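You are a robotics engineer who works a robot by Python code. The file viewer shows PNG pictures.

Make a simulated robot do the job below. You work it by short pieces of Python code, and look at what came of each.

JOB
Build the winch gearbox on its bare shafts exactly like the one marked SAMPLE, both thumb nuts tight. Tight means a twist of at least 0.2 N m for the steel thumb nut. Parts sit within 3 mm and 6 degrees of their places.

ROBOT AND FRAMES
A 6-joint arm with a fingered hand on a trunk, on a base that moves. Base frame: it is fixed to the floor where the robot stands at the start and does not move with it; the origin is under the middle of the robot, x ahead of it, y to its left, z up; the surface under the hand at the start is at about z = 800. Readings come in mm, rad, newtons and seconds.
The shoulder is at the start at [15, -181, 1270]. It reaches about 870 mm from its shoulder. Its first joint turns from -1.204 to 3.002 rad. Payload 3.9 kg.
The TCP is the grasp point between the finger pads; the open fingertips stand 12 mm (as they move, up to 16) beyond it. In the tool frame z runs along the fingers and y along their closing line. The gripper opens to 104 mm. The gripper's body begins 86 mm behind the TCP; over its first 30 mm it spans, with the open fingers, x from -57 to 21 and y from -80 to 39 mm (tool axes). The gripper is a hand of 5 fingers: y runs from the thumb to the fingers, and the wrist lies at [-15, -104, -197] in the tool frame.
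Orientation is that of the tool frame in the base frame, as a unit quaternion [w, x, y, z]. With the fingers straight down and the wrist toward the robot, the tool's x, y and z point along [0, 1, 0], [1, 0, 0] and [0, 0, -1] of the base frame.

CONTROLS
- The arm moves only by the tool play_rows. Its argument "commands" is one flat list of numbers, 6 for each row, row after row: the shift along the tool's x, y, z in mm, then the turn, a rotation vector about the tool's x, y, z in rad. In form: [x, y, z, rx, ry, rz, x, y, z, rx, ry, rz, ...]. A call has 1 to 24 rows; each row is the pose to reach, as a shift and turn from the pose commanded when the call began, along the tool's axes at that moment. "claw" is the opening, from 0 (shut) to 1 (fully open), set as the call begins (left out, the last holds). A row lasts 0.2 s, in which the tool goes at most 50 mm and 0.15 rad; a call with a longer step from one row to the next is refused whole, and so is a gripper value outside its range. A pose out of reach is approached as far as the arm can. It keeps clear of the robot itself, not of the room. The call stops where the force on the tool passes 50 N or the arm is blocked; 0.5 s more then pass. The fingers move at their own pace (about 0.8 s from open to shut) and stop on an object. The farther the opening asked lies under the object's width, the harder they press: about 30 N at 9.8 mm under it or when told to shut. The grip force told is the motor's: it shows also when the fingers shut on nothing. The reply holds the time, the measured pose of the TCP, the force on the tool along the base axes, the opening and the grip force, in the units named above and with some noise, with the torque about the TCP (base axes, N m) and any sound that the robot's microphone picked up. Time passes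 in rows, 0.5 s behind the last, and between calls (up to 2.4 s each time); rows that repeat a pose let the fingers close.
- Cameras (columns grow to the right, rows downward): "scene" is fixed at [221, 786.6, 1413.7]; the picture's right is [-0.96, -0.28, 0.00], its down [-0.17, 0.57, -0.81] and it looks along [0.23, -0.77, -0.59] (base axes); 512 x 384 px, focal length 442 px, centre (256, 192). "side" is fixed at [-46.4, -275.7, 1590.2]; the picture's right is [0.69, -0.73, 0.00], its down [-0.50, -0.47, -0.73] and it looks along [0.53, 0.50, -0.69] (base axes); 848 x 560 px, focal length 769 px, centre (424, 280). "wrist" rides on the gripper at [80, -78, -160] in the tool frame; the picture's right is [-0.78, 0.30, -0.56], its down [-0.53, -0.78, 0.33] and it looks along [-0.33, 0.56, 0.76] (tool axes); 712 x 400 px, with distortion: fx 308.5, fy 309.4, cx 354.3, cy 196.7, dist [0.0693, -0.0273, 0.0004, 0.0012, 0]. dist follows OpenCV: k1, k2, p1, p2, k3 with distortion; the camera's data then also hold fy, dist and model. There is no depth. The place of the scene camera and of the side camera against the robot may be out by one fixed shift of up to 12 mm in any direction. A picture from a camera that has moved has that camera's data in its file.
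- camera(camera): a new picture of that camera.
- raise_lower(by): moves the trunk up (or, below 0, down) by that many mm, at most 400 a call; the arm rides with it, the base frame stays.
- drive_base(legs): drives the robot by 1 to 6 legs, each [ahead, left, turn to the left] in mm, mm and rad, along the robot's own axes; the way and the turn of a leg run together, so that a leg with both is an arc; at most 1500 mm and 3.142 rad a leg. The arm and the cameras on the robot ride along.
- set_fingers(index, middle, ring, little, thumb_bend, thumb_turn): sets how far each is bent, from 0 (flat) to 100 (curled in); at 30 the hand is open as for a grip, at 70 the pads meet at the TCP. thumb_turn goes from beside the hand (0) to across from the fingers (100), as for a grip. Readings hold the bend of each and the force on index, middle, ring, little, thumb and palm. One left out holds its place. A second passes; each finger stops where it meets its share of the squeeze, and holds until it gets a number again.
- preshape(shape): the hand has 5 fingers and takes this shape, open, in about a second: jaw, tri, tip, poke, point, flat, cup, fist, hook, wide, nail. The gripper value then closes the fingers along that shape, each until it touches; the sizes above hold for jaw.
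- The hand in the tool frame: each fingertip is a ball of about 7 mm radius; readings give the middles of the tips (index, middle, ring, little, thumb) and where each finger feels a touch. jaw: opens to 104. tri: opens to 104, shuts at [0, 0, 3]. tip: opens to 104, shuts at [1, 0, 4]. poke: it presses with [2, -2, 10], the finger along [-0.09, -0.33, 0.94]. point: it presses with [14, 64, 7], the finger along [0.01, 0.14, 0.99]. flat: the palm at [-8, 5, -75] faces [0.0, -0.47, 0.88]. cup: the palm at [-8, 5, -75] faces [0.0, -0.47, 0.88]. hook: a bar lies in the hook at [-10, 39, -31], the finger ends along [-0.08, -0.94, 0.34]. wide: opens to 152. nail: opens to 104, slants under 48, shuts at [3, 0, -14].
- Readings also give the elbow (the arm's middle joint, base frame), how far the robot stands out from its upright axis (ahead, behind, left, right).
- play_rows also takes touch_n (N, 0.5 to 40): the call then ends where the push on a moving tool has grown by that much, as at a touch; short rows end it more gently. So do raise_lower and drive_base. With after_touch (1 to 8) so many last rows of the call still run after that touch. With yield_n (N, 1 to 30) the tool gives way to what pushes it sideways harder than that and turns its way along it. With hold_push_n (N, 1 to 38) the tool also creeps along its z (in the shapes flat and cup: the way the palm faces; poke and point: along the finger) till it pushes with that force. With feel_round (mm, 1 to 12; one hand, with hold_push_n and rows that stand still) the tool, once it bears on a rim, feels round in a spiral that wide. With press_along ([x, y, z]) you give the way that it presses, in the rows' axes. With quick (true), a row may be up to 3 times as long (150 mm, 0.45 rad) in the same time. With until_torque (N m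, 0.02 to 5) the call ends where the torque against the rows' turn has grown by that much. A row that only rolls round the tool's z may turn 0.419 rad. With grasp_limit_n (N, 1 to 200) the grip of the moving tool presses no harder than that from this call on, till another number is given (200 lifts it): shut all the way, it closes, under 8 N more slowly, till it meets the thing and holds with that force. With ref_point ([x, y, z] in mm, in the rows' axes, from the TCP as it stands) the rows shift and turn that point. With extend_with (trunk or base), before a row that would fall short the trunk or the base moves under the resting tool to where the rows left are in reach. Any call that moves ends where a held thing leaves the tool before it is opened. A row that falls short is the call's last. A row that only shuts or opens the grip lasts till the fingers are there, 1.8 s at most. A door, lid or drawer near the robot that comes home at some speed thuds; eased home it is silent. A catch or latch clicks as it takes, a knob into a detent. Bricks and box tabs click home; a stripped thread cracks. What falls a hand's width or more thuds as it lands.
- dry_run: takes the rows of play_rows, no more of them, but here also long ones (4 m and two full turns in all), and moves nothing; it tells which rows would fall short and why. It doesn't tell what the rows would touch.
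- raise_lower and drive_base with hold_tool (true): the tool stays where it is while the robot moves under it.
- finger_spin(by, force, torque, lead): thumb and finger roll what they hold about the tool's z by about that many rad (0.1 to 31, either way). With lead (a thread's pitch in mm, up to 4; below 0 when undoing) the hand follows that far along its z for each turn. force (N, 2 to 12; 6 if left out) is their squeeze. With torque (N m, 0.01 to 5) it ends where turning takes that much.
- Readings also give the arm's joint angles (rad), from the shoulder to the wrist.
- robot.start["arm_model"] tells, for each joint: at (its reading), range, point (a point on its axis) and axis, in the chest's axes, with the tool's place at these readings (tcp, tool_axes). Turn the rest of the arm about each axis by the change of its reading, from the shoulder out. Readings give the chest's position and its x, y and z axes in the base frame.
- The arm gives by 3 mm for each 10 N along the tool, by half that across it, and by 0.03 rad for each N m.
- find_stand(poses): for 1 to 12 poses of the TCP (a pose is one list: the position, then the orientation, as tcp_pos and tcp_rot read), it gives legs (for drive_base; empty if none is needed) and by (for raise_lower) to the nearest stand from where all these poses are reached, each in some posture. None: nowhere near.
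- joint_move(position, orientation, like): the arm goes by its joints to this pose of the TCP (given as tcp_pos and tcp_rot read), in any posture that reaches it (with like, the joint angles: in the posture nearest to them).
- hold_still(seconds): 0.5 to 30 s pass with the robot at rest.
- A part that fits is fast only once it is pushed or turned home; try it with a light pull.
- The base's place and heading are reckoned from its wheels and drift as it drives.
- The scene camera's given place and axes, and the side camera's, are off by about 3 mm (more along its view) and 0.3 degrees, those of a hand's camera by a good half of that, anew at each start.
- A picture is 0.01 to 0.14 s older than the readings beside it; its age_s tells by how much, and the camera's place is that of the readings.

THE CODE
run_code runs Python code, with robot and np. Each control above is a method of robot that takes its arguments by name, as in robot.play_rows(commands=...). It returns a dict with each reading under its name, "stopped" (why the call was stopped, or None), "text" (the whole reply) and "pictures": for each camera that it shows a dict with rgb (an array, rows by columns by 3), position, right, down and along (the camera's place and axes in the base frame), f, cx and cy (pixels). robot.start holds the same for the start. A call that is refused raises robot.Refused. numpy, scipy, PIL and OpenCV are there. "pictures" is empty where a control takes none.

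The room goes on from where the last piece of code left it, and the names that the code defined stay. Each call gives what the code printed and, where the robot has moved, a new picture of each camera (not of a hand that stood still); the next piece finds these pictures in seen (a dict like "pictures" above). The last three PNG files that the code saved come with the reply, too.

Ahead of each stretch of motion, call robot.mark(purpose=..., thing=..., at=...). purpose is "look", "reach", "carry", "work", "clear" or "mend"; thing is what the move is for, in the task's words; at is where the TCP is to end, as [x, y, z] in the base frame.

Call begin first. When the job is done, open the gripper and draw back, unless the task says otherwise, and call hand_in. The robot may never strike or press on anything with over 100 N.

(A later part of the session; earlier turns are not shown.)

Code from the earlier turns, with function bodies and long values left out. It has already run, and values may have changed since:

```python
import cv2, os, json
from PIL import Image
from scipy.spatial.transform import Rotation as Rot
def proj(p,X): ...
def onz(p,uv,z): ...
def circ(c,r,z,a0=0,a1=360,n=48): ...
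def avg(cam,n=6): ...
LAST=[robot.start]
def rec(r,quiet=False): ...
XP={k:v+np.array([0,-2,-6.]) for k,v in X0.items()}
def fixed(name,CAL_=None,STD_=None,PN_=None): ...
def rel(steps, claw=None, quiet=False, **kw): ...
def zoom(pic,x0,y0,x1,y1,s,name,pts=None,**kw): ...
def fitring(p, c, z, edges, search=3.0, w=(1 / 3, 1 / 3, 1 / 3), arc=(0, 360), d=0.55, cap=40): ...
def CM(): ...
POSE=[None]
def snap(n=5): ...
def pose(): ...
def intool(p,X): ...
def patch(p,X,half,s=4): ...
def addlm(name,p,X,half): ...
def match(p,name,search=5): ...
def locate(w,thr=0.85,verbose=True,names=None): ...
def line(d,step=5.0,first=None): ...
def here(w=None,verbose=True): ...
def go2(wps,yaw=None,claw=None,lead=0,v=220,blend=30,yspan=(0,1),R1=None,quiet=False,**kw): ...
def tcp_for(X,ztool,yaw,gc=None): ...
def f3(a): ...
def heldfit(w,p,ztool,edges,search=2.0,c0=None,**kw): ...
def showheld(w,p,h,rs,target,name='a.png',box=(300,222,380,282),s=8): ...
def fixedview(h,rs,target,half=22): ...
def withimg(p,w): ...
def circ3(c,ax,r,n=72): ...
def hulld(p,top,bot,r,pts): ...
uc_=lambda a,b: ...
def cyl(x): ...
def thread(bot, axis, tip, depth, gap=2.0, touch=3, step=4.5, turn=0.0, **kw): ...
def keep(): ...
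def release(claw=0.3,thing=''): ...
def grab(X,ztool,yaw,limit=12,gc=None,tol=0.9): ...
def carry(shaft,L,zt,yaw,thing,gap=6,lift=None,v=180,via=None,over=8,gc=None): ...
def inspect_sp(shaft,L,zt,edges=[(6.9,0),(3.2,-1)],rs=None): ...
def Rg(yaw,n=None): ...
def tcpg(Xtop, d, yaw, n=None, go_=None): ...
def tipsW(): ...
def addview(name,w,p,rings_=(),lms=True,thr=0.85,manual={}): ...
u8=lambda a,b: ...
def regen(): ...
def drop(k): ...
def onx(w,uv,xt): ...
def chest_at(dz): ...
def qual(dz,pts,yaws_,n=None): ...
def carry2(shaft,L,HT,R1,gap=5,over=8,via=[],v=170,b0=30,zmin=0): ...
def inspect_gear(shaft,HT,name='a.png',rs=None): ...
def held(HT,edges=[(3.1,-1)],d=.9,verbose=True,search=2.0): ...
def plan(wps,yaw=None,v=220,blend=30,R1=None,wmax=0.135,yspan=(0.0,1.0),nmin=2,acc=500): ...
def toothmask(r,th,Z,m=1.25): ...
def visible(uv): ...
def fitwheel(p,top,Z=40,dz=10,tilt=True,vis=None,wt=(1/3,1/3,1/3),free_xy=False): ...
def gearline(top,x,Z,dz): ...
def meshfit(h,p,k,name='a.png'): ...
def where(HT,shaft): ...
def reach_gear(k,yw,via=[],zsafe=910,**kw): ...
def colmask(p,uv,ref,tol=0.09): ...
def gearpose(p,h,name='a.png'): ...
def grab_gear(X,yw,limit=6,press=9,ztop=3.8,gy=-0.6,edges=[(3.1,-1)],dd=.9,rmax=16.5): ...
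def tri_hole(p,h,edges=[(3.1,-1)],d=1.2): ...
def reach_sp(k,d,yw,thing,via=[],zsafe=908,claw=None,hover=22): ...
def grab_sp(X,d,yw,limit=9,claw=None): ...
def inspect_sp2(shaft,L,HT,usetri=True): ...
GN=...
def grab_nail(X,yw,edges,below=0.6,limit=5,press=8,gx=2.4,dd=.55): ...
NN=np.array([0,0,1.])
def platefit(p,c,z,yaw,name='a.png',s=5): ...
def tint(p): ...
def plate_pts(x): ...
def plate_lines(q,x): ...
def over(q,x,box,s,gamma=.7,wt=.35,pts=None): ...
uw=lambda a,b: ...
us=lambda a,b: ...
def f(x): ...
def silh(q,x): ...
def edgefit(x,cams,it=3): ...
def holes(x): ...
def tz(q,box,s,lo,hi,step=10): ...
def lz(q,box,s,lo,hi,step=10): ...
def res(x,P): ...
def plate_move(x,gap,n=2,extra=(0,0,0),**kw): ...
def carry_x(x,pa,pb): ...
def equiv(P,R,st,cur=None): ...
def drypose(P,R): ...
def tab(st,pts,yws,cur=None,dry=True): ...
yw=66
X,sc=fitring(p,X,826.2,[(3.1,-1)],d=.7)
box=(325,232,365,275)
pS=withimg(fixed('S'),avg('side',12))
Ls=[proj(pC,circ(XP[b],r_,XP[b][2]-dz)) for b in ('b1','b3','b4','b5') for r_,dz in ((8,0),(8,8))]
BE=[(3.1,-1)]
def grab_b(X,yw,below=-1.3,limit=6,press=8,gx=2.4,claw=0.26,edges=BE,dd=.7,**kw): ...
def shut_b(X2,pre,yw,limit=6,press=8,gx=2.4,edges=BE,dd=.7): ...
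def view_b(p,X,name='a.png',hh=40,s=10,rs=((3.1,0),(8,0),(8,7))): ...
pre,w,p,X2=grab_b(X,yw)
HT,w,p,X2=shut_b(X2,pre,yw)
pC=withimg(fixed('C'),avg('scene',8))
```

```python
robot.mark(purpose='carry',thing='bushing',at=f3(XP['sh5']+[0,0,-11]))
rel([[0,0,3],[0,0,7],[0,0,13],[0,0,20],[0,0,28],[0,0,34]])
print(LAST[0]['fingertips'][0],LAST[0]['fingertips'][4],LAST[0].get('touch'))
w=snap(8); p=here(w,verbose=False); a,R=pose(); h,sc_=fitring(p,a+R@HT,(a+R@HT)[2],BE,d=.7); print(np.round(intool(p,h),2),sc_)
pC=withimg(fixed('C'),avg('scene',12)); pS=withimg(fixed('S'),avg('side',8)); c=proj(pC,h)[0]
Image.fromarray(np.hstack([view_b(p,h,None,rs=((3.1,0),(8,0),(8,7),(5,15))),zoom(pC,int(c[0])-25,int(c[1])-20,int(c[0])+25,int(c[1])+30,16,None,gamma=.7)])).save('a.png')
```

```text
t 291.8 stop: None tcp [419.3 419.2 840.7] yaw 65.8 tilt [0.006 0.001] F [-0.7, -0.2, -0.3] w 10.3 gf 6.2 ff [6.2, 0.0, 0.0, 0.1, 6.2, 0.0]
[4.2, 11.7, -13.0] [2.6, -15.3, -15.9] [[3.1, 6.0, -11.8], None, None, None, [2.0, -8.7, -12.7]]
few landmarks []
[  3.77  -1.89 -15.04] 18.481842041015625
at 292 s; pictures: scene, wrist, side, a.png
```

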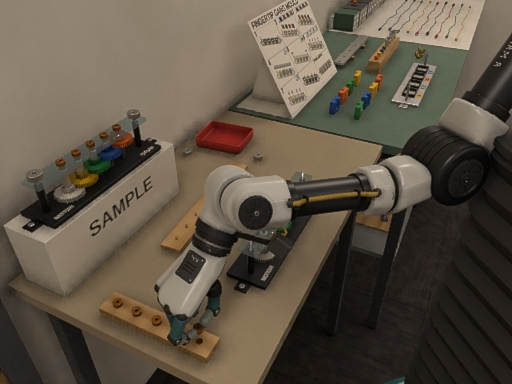

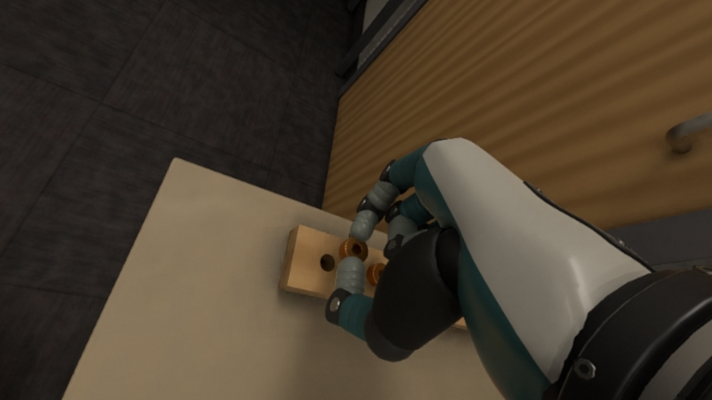

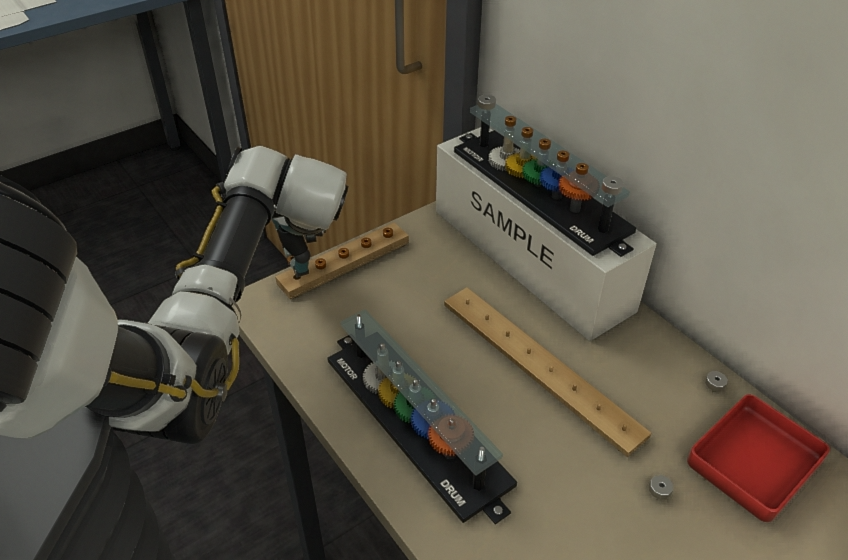

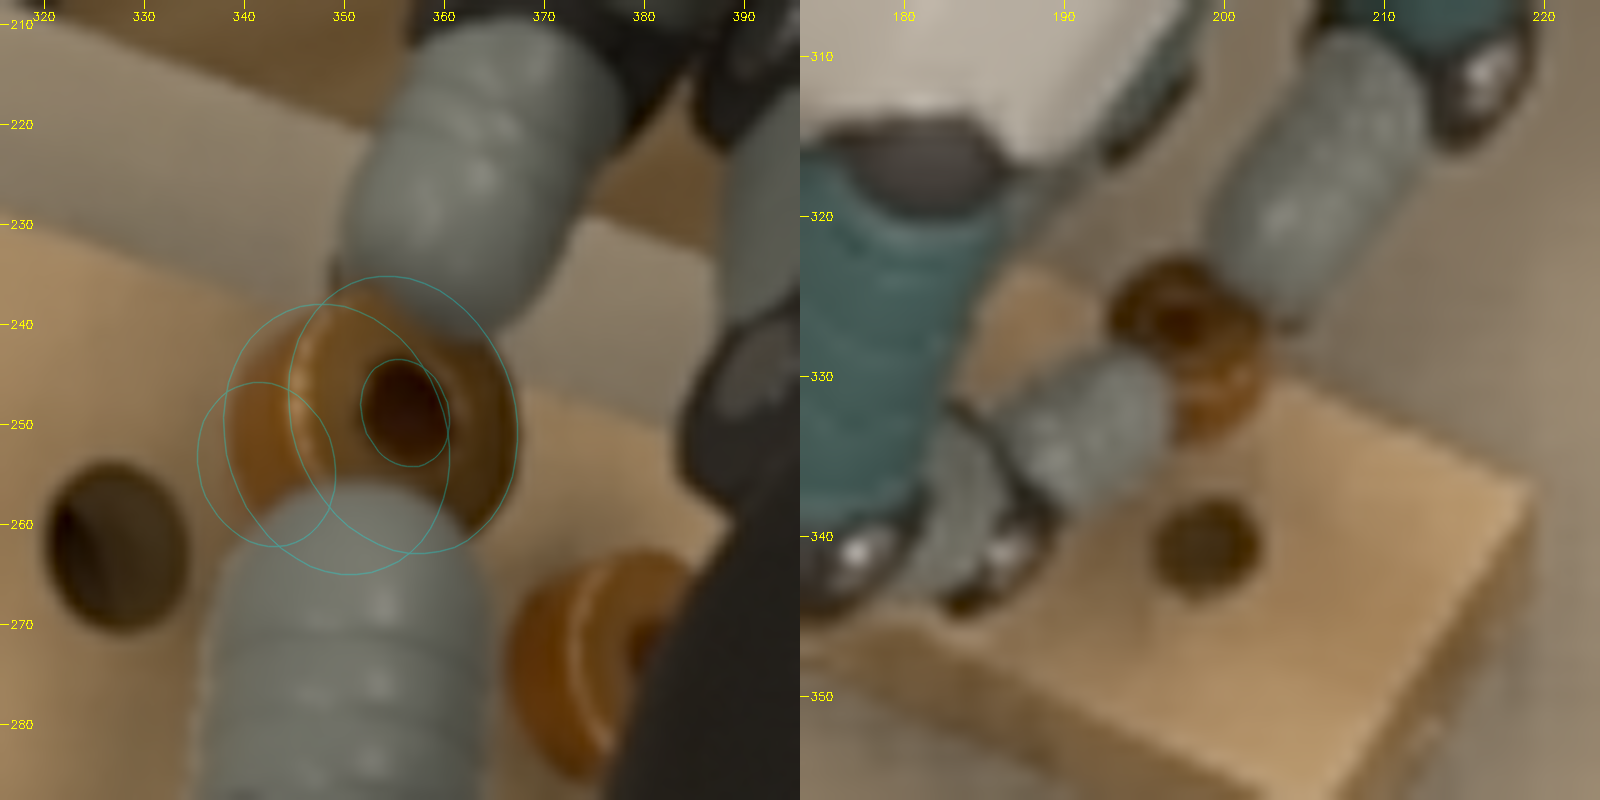

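```python
HT=intool(p,h); LB=12
def inspect_b(shaft,HT,L=LB):
    s=XP[shaft]; w=snap(8); p=here(w); a,R=pose(); X=a+R@HT; h,sc_=fitring(p,X,X[2],BE,d=.7,search=2.5)
    print('in tool',np.round(intool(p,h),2),round(sc_),'to go',np.round(s+[0,0,L]-h,2),'tilt',np.round(R[:2,2],3),LAST[0]['fingertips'][0],LAST[0]['fingertips'][4])
    c=proj(p,h-[0,0,8])[0]; hh=40; box=(int(c[0])-hh,int(c[1])-hh,int(c[0])+hh,int(c[1])+hh)
    Ls=[proj(p,circ(h,r_,h[2]-dz)) for r_,dz in ((3.1,0),(8,0),(8,7))]+[proj(p,circ(XP[k],r_,z_)) for k in ('sh1','sh2','sh3','sh4','sh5') for r_,z_ in ((2,876.2),(5.3,871.7))]
    im=cv2.addWeighted(zoom(p,*box,12,None,gamma=.7,lines=Ls),.3,zoom(p,*box,12,None,gamma=.7),.7,0)
    Image.fromarray(np.hstack([im,np.vstack(fixedview(h,[(8,0),(8,7)],s))])).save('a.png'); return h,p
carry2('sh5',LB,HT,Rg(30,NN),gap=6,zmin=902,v=220,b0=35)
h,p=inspect_b('sh5',HT)
```

```text
t 296.0 stop: None tcp [357.4  54.9 880.4] yaw 30.2 tilt [ 0.003 -0.006] F [-0.5, 0.1, -0.1] w 10.8 gf 5.9 ff [6.4, 0.0, 0.0, 0.0, 6.4, 0.0]
locate 8 rms 0.34 [('screwM/8', np.float64(0.6))] [0.2 1.6 0.5 2.6 2.5 0.9]
in tool [  2.92  -3.13 -15.04] 19 to go [-1.06  4.06 -7.67] tilt [ 0.007 -0.003] [3.8, 9.5, -13.9] [3.1, -15.8, -15.0]
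at 296 s; pictures: scene, wrist, side, a.png
```

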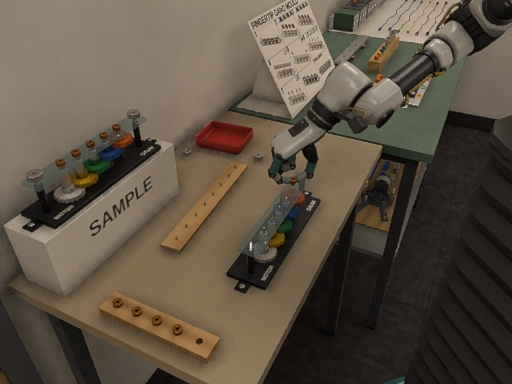

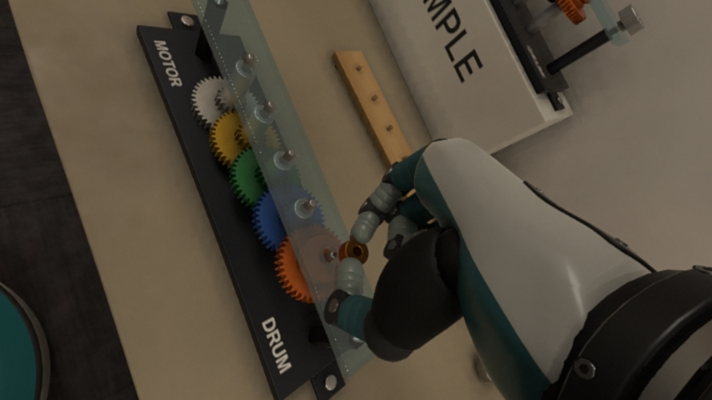

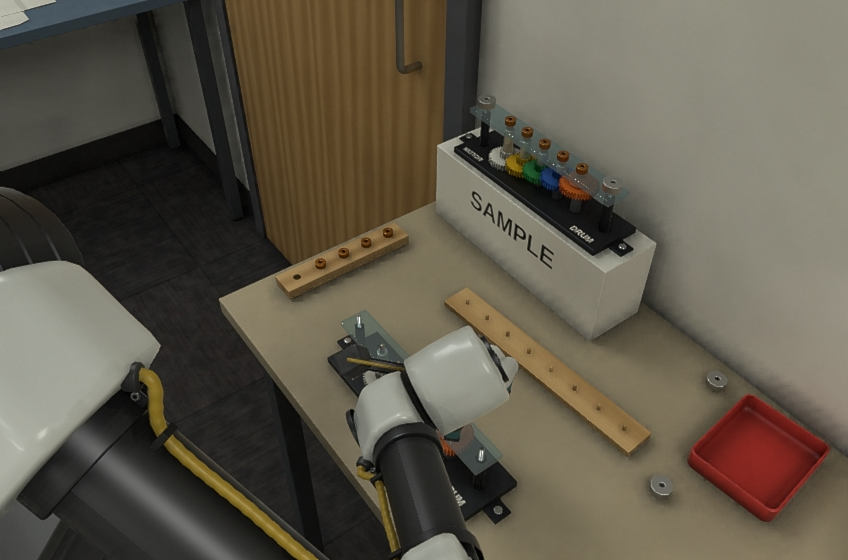

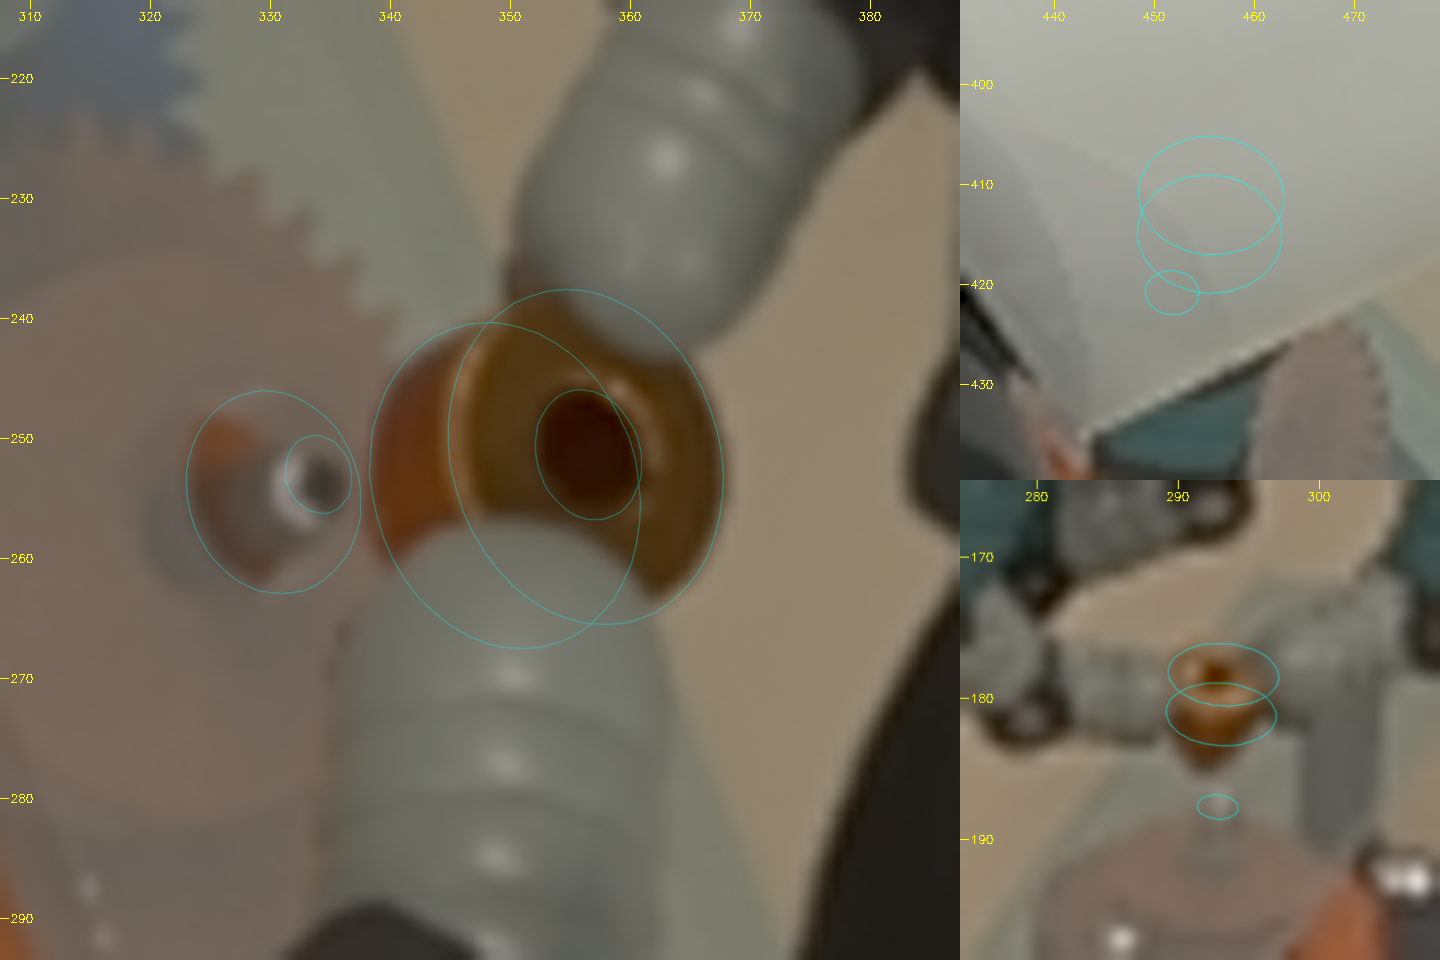

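```python
LB=15; HT=intool(p,h)
d=np.array([-1.5,4.1,-2.2]); rel([d*[.6,.6,.3],d])
h,p=inspect_b('sh5',HT,LB)
```

```text
t 296.7 stop: None tcp [355.3  59.  879.8] yaw 30.2 tilt [ 0.003 -0.006] F [-0.1, 0.1, -0.3] w 10.8 gf 6.0 ff [6.4, 0.1, 0.0, 0.1, 6.4, 0.0]
locate 8 rms 0.29 [] [-0.   1.3  0.3  3.7  1.5  1.4]
in tool [  2.91  -3.2  -15.04] 17 to go [ 0.12 -0.63 -2.37] tilt [ 0.008 -0.002] [3.8, 9.5, -13.9] [3.1, -15.8, -15.0]
at 297 s; pictures: scene, wrist, side, a.png
```

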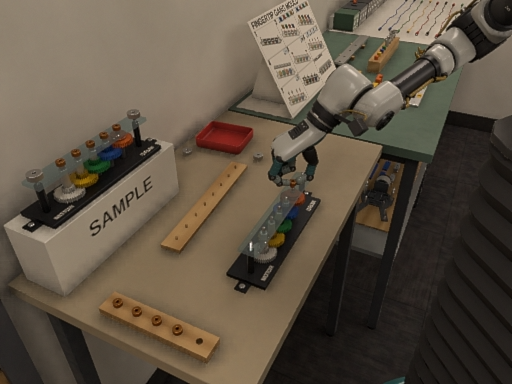

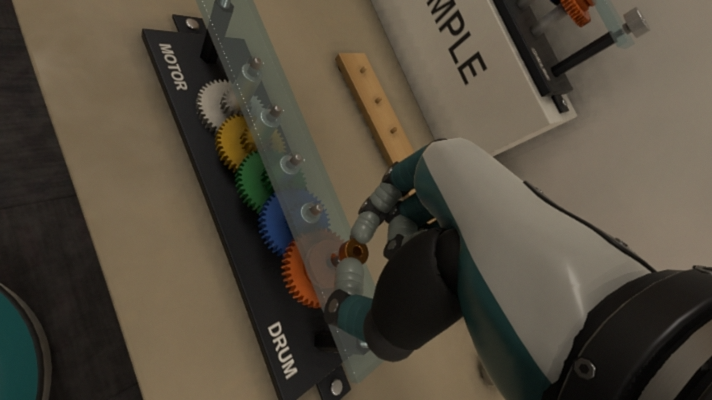

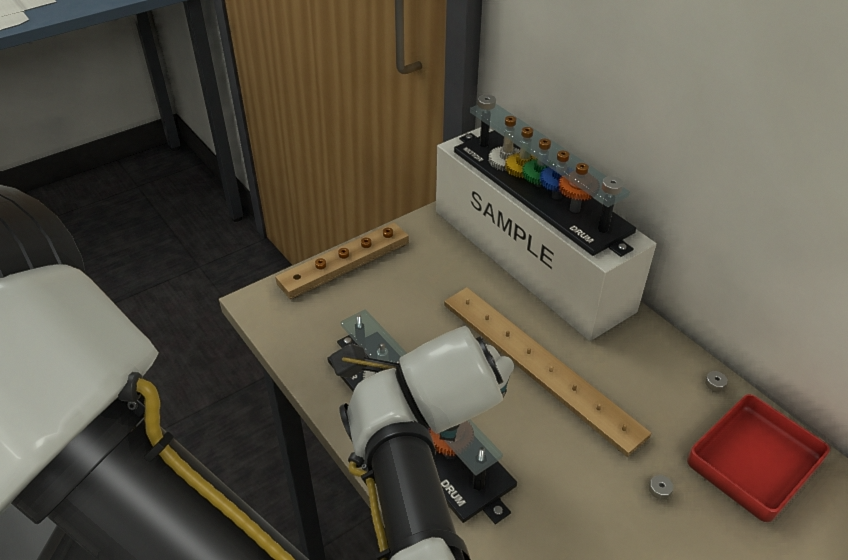

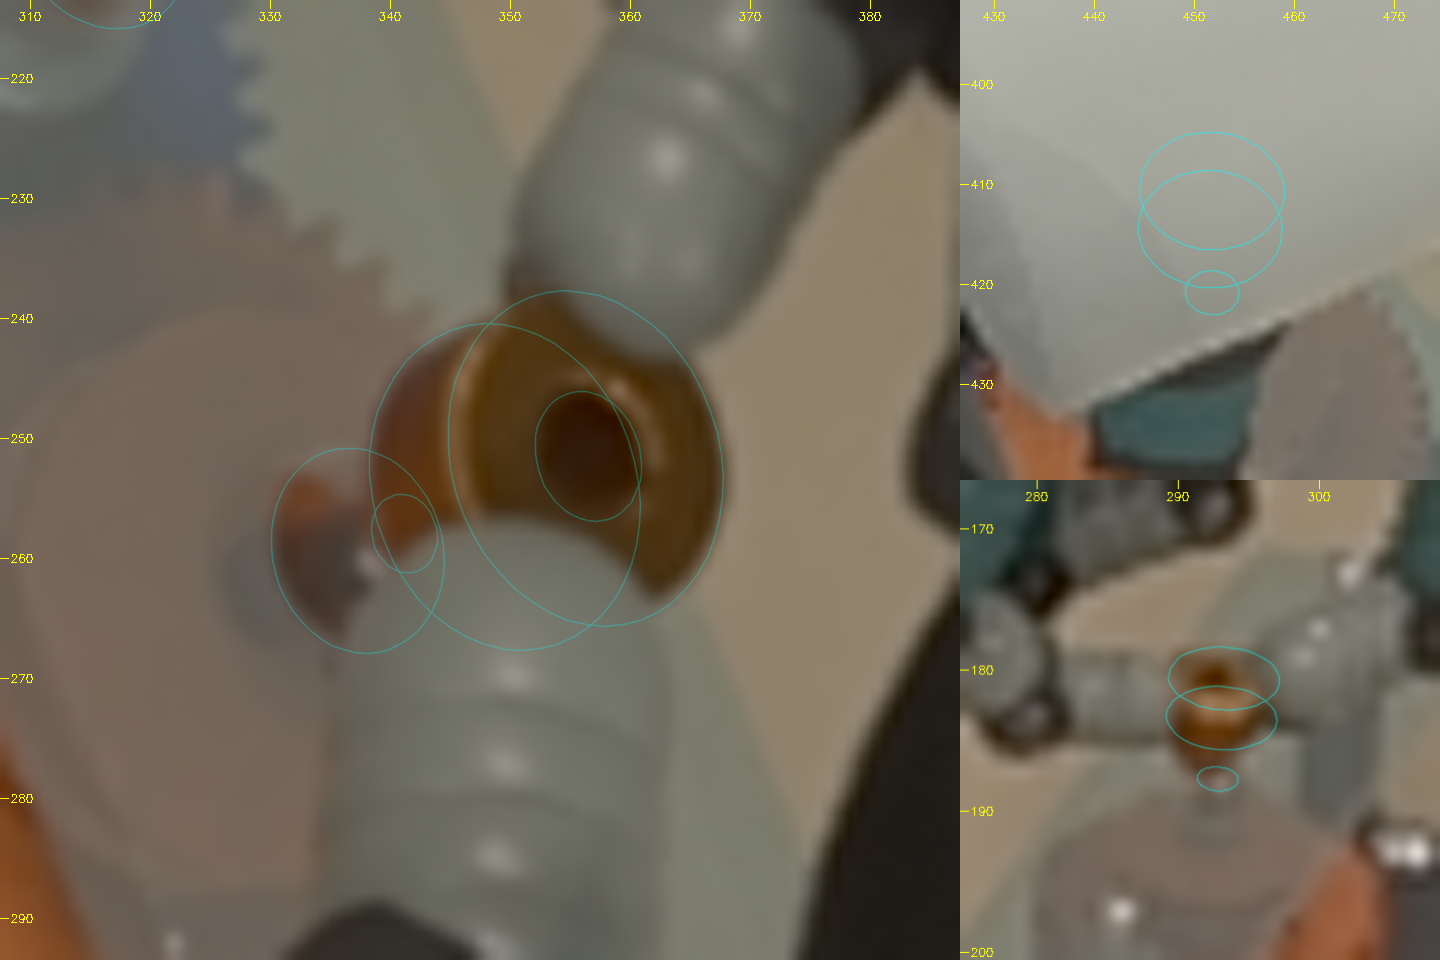

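```python
def insert_b(h,shaft,dxy=None,touch=3.5,over_=2.0):
    s=XP[shaft]; d=(s-h)[:2] if dxy is None else np.array(dxy); D=h[2]-879.0+over_
    st=[[d[0],d[1],-0.6]]+[[d[0],d[1],-0.6-(D-0.6)*(i+1)/6] for i in range(6)]
    rel(st,touch_n=touch); print(LAST[0].get('sound'),LAST[0].get('touch'))
def check_b(shaft,HT):
    s=XP[shaft]; w=snap(8); p=here(w,verbose=False); a,R=pose(); X=a+R@HT; h,sc_=fitring(p,X,X[2],BE,d=.7,search=2.5)
    # height from the ray through the bore and the shaft's axis
    o=np.array(p['position']); dv=h-o; k=((s-o)[:2]@dv[:2])/(dv[:2]@dv[:2]); hz=o+k*dv
    print('rigid top',np.round(h-[s[0],s[1],0],2),'on-axis top',np.round(hz-[s[0],s[1],0],2),round(sc_),LAST[0]['fingertips'][0],LAST[0]['fingertips'][4])
    T=np.r_[s[:2],879.2]; c=proj(p,T)[0]; hh=40; box=(int(c[0])-hh,int(c[1])-hh,int(c[0])+hh,int(c[1])+hh)
    Ls=[proj(p,circ(T,r_,T[2]-dz)) for r_,dz in ((3.1,0),(8,0),(8,7.5))]
    im=cv2.addWeighted(zoom(p,*box,12,None,gamma=.7,lines=Ls),.3,zoom(p,*box,12,None,gamma=.7),.7,0)
    Image.fromarray(np.hstack([im,np.vstack(fixedview(T,[(8,0),(8,7.5)],s))])).save('a.png'); return hz,p
insert_b(h,'sh5',(-0.6,-0.7))
hz,p=check_b('sh5',HT)
```

```text
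t 298.5 stop: stopped in row 6: the force on the tool changed by as much as was asked; the commanded pose now lies on the row's line, as far along as the tool got tcp [355.2  60.6 870.4] yaw 30.2 tilt [ 0.003 -0.006] F [-1.7, 0.5, 2.3] w 10.1 gf 5.4 ff [6.1, 0.0, 0.0, 0.1, 7.7, 0.0]
None [[2.9, 4.6, -14.4], None, None, None, [1.9, -10.5, -13.6]]
rigid top [1.1600e+00 6.8000e-01 8.8573e+02] on-axis top [2.6000e-01 9.3000e-01 8.8695e+02] 16 [3.5, 10.3, -13.9] [2.2, -15.0, -14.8]
at 298 s; pictures: scene, wrist, side, a.png
```

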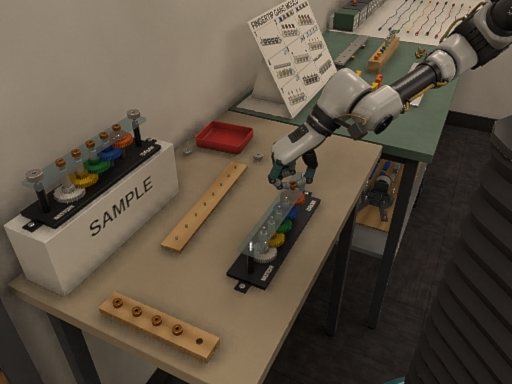

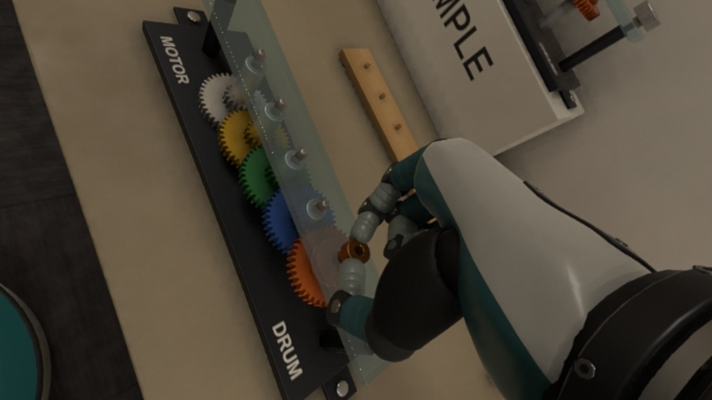

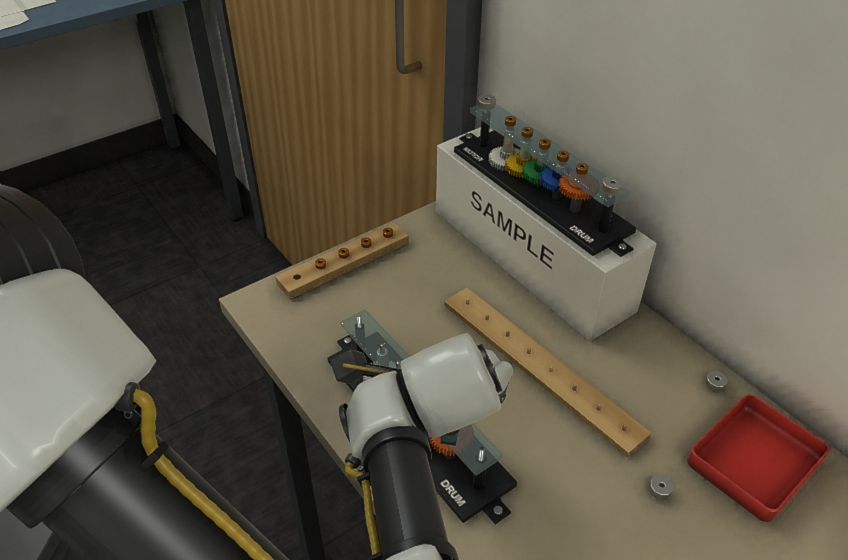

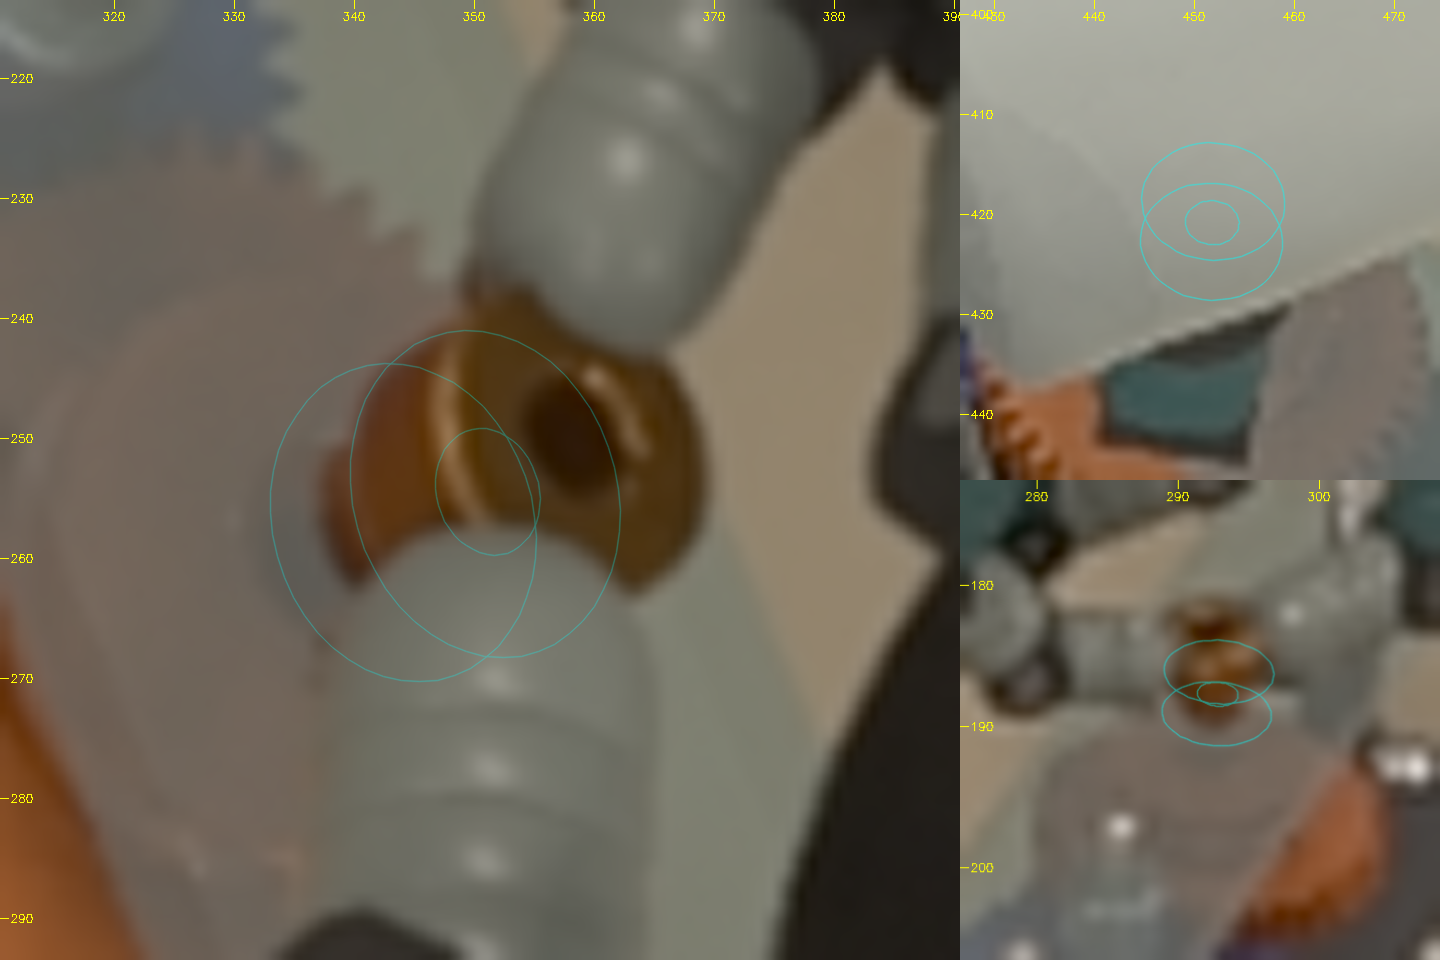

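```python
w=snap(16); p=here(w)
ims=[]
for k in ('sh2','sh3','sh4'):
    c=proj(p,XP[k]-[0,0,5])[0]; box=(int(c[0])-16,int(c[1])-16,int(c[0])+16,int(c[1])+16)
    Ls=[proj(p,circ(XP[k],r_,z_)) for r_,z_ in ((2,876.2),(5.3,871.7),(5.3,863.7))]
    q=np.clip((p['f32']-60)/(150-60),0,1)*255
    a_=zoom(q,*box,18,None,step=5); b_=cv2.addWeighted(zoom(q,*box,18,None,step=5,lines=Ls),.4,a_,.6,0); ims.append(np.vstack([a_,b_]))
Image.fromarray(np.hstack(ims)).save('a.png')
print(np.round(proj(p,XP['sh4']+np.eye(3))-proj(p,XP['sh4']),2))
```

```text
locate 8 rms 0.34 [] [-0.3  1.4  1.1  3.9  1.1  0.2]
[[ 1.14 -0.67]
 [-0.85 -1.4 ]
 [ 0.81 -0.53]]
at 298 s; pictures: a.png
```

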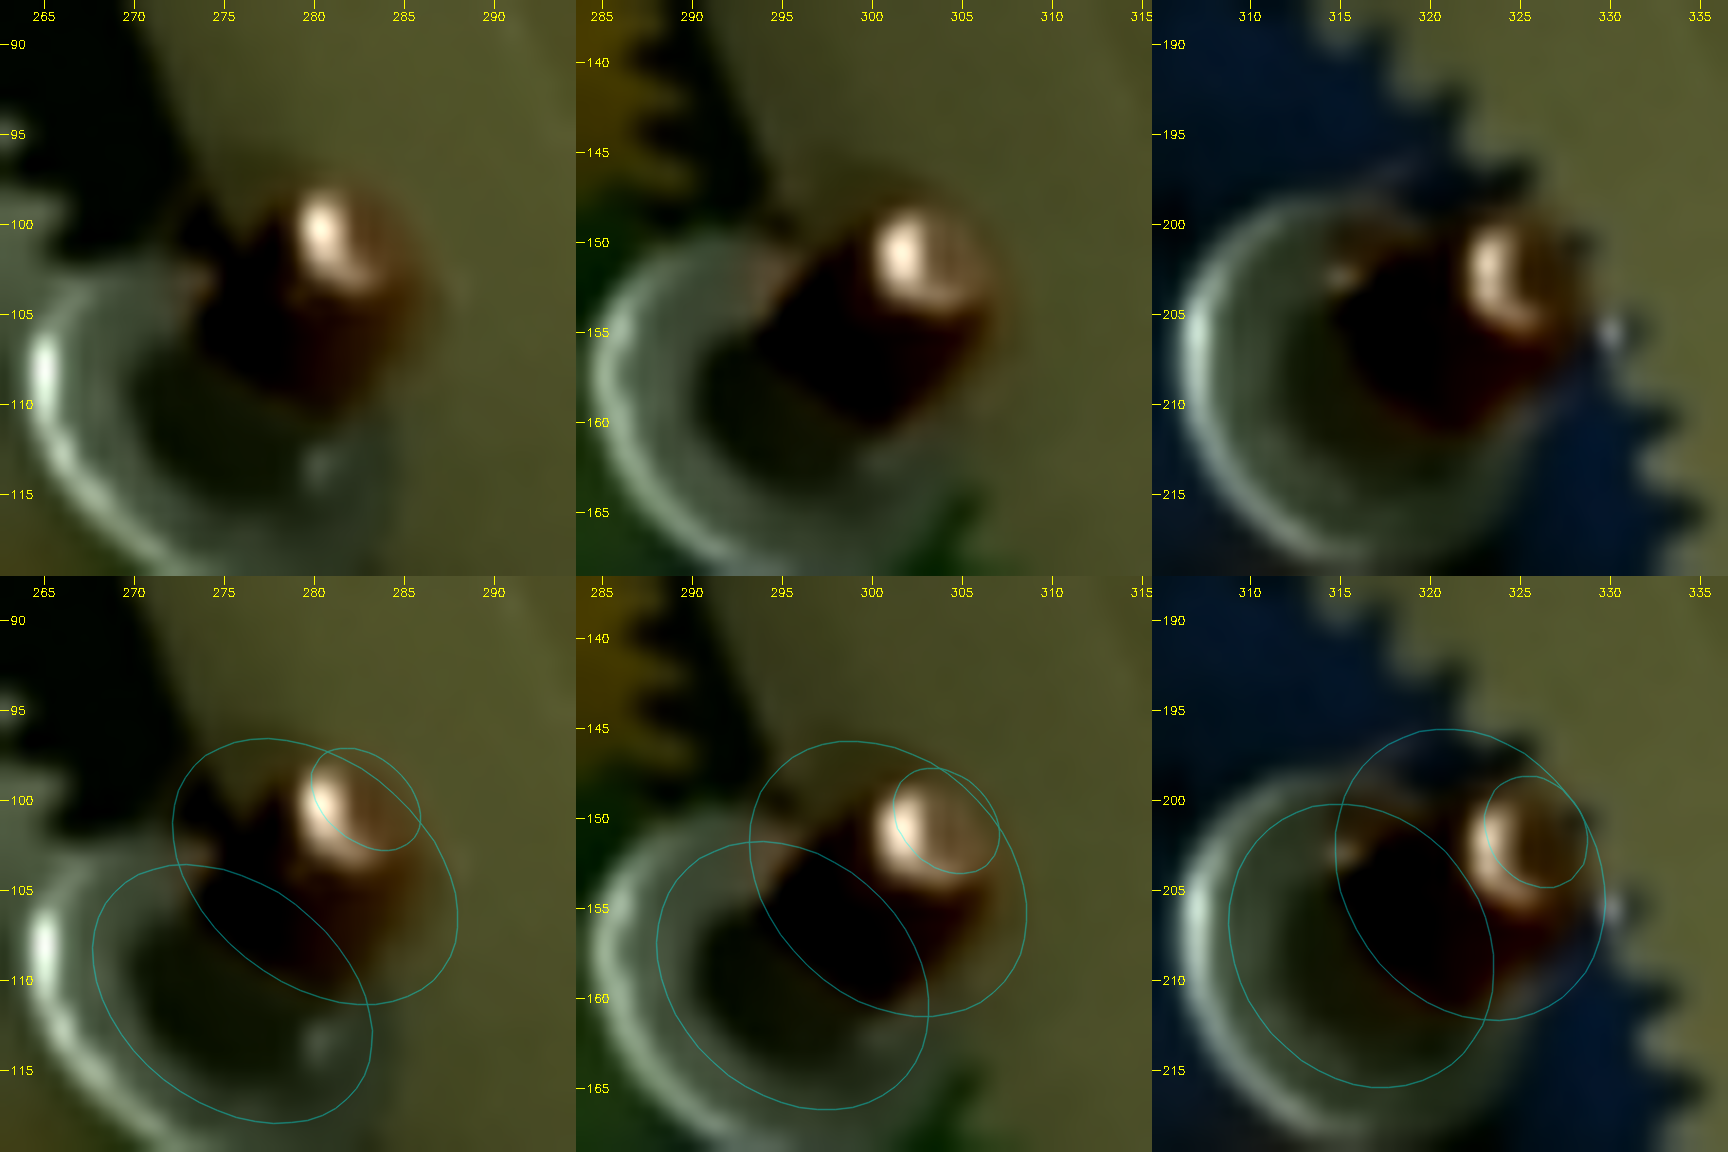

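```python
robot.mark(purpose='work',thing='bushing',at=f3(pose()[0]+[-1.5,-0.9,-7]))
rel([[-1.5,-0.9,0.5],[-1.5,-0.9,-1],[-1.5,-0.9,-3],[-1.5,-0.9,-5],[-1.5,-0.9,-7],[-1.5,-0.9,-8.5]],touch_n=5); print(LAST[0].get('sound'),LAST[0].get('touch'))
hz,p=check_b('sh5',HT)
```

```text
t 300.2 stop: stopped in row 6: the force on the tool changed by as much as was asked; the commanded pose now lies on the row's line, as far along as the tool got tcp [353.4  59.2 866.7] yaw 30.2 tilt [ 0.003 -0.006] F [0.5, 0.7, 2.2] w 10.1 gf 5.6 ff [9.3, 0.1, 0.0, 0.0, 6.8, 0.0]
None [[2.9, 5.9, -13.1], None, None, None, [2.8, -9.8, -13.8]]
rigid top [-1.000e-02 -7.600e-01  8.809e+02] on-axis top [-2.0000e-01 -7.0000e-01  8.8115e+02] 19 [3.5, 10.3, -13.9] [1.0, -14.9, -14.1]
at 300 s; pictures: scene, wrist, side, a.png
```

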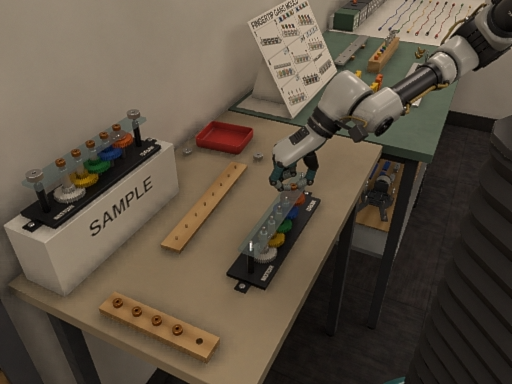

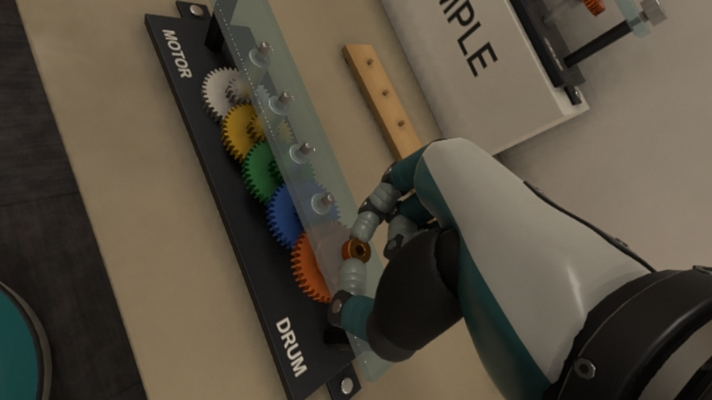

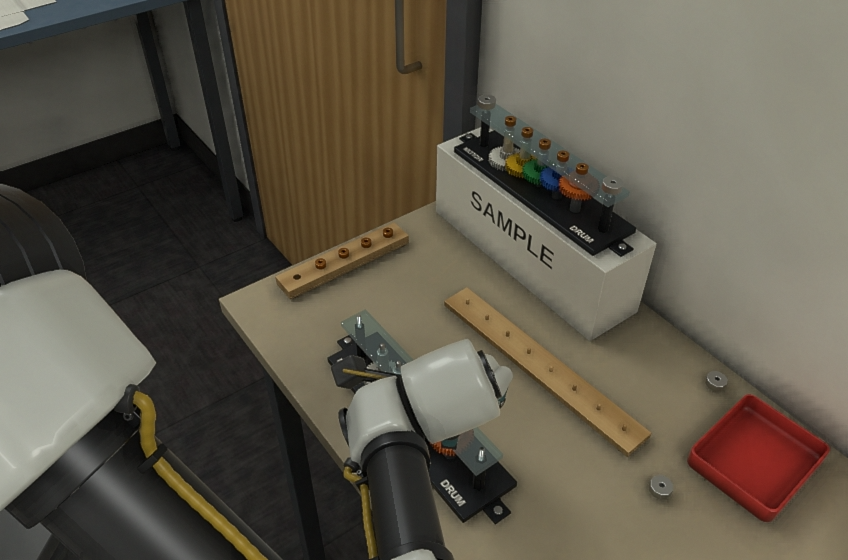

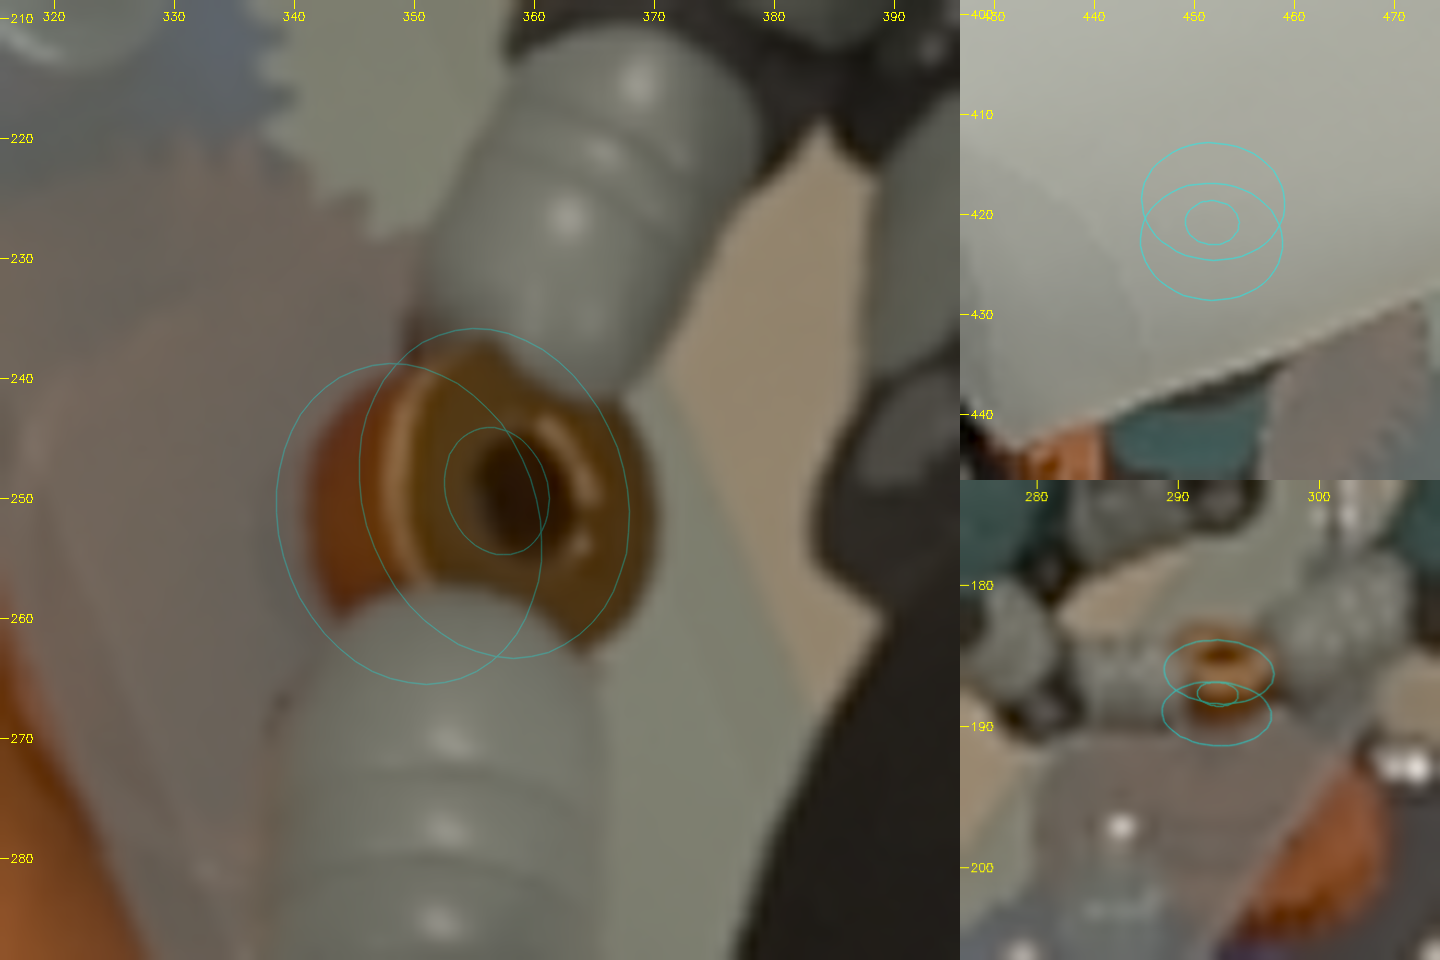

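```python
r=rec(robot.play_rows(commands=[0.]*24,hold_push_n=8)); print(r['text'][:300]); print(r.get('touch'),r.get('sound'))
hz,p=check_b('sh5',HT)
```

```text
t 301.4 stop: None tcp [354.9  60.2 864.8] yaw 30.3 tilt [ 0.008 -0.002] F [0.0, -0.7, 7.2] w 11.2 gf 6.2 ff [12.7, 0.0, 0.0, 0.0, 10.9, 0.1]
clock: 301.4
tcp_pos: [354.9, 60.2, 864.8]
tcp_rot: [0.004, 0.498, 0.867, 0.001]
force: [0.0, -0.7, 7.2]
mean force: [-0.19, -0.8, 5.95]
wrist_torque: [0.03, 0.02, 0.02]
width: 11.2
gripper_force: 6.2
shape: nail
bend: [75.0, 100.0, 100.0, 100.0, 50.0, 100.0]
finger forces: [12.7, 0.0, 0.0, 0.0, 10.
[[4.5, 7.5, -12.0], None, None, None, [1.4, -10.5, -13.0]] None
rigid top [ 7.2000e-01 -5.5000e-01  8.8011e+02] on-axis top [-9.0000e-02 -3.3000e-01  8.8119e+02] 18 [3.9, 9.4, -15.3] [1.9, -14.9, -14.6]
at 301 s; pictures: scene, wrist, side, a.png
```

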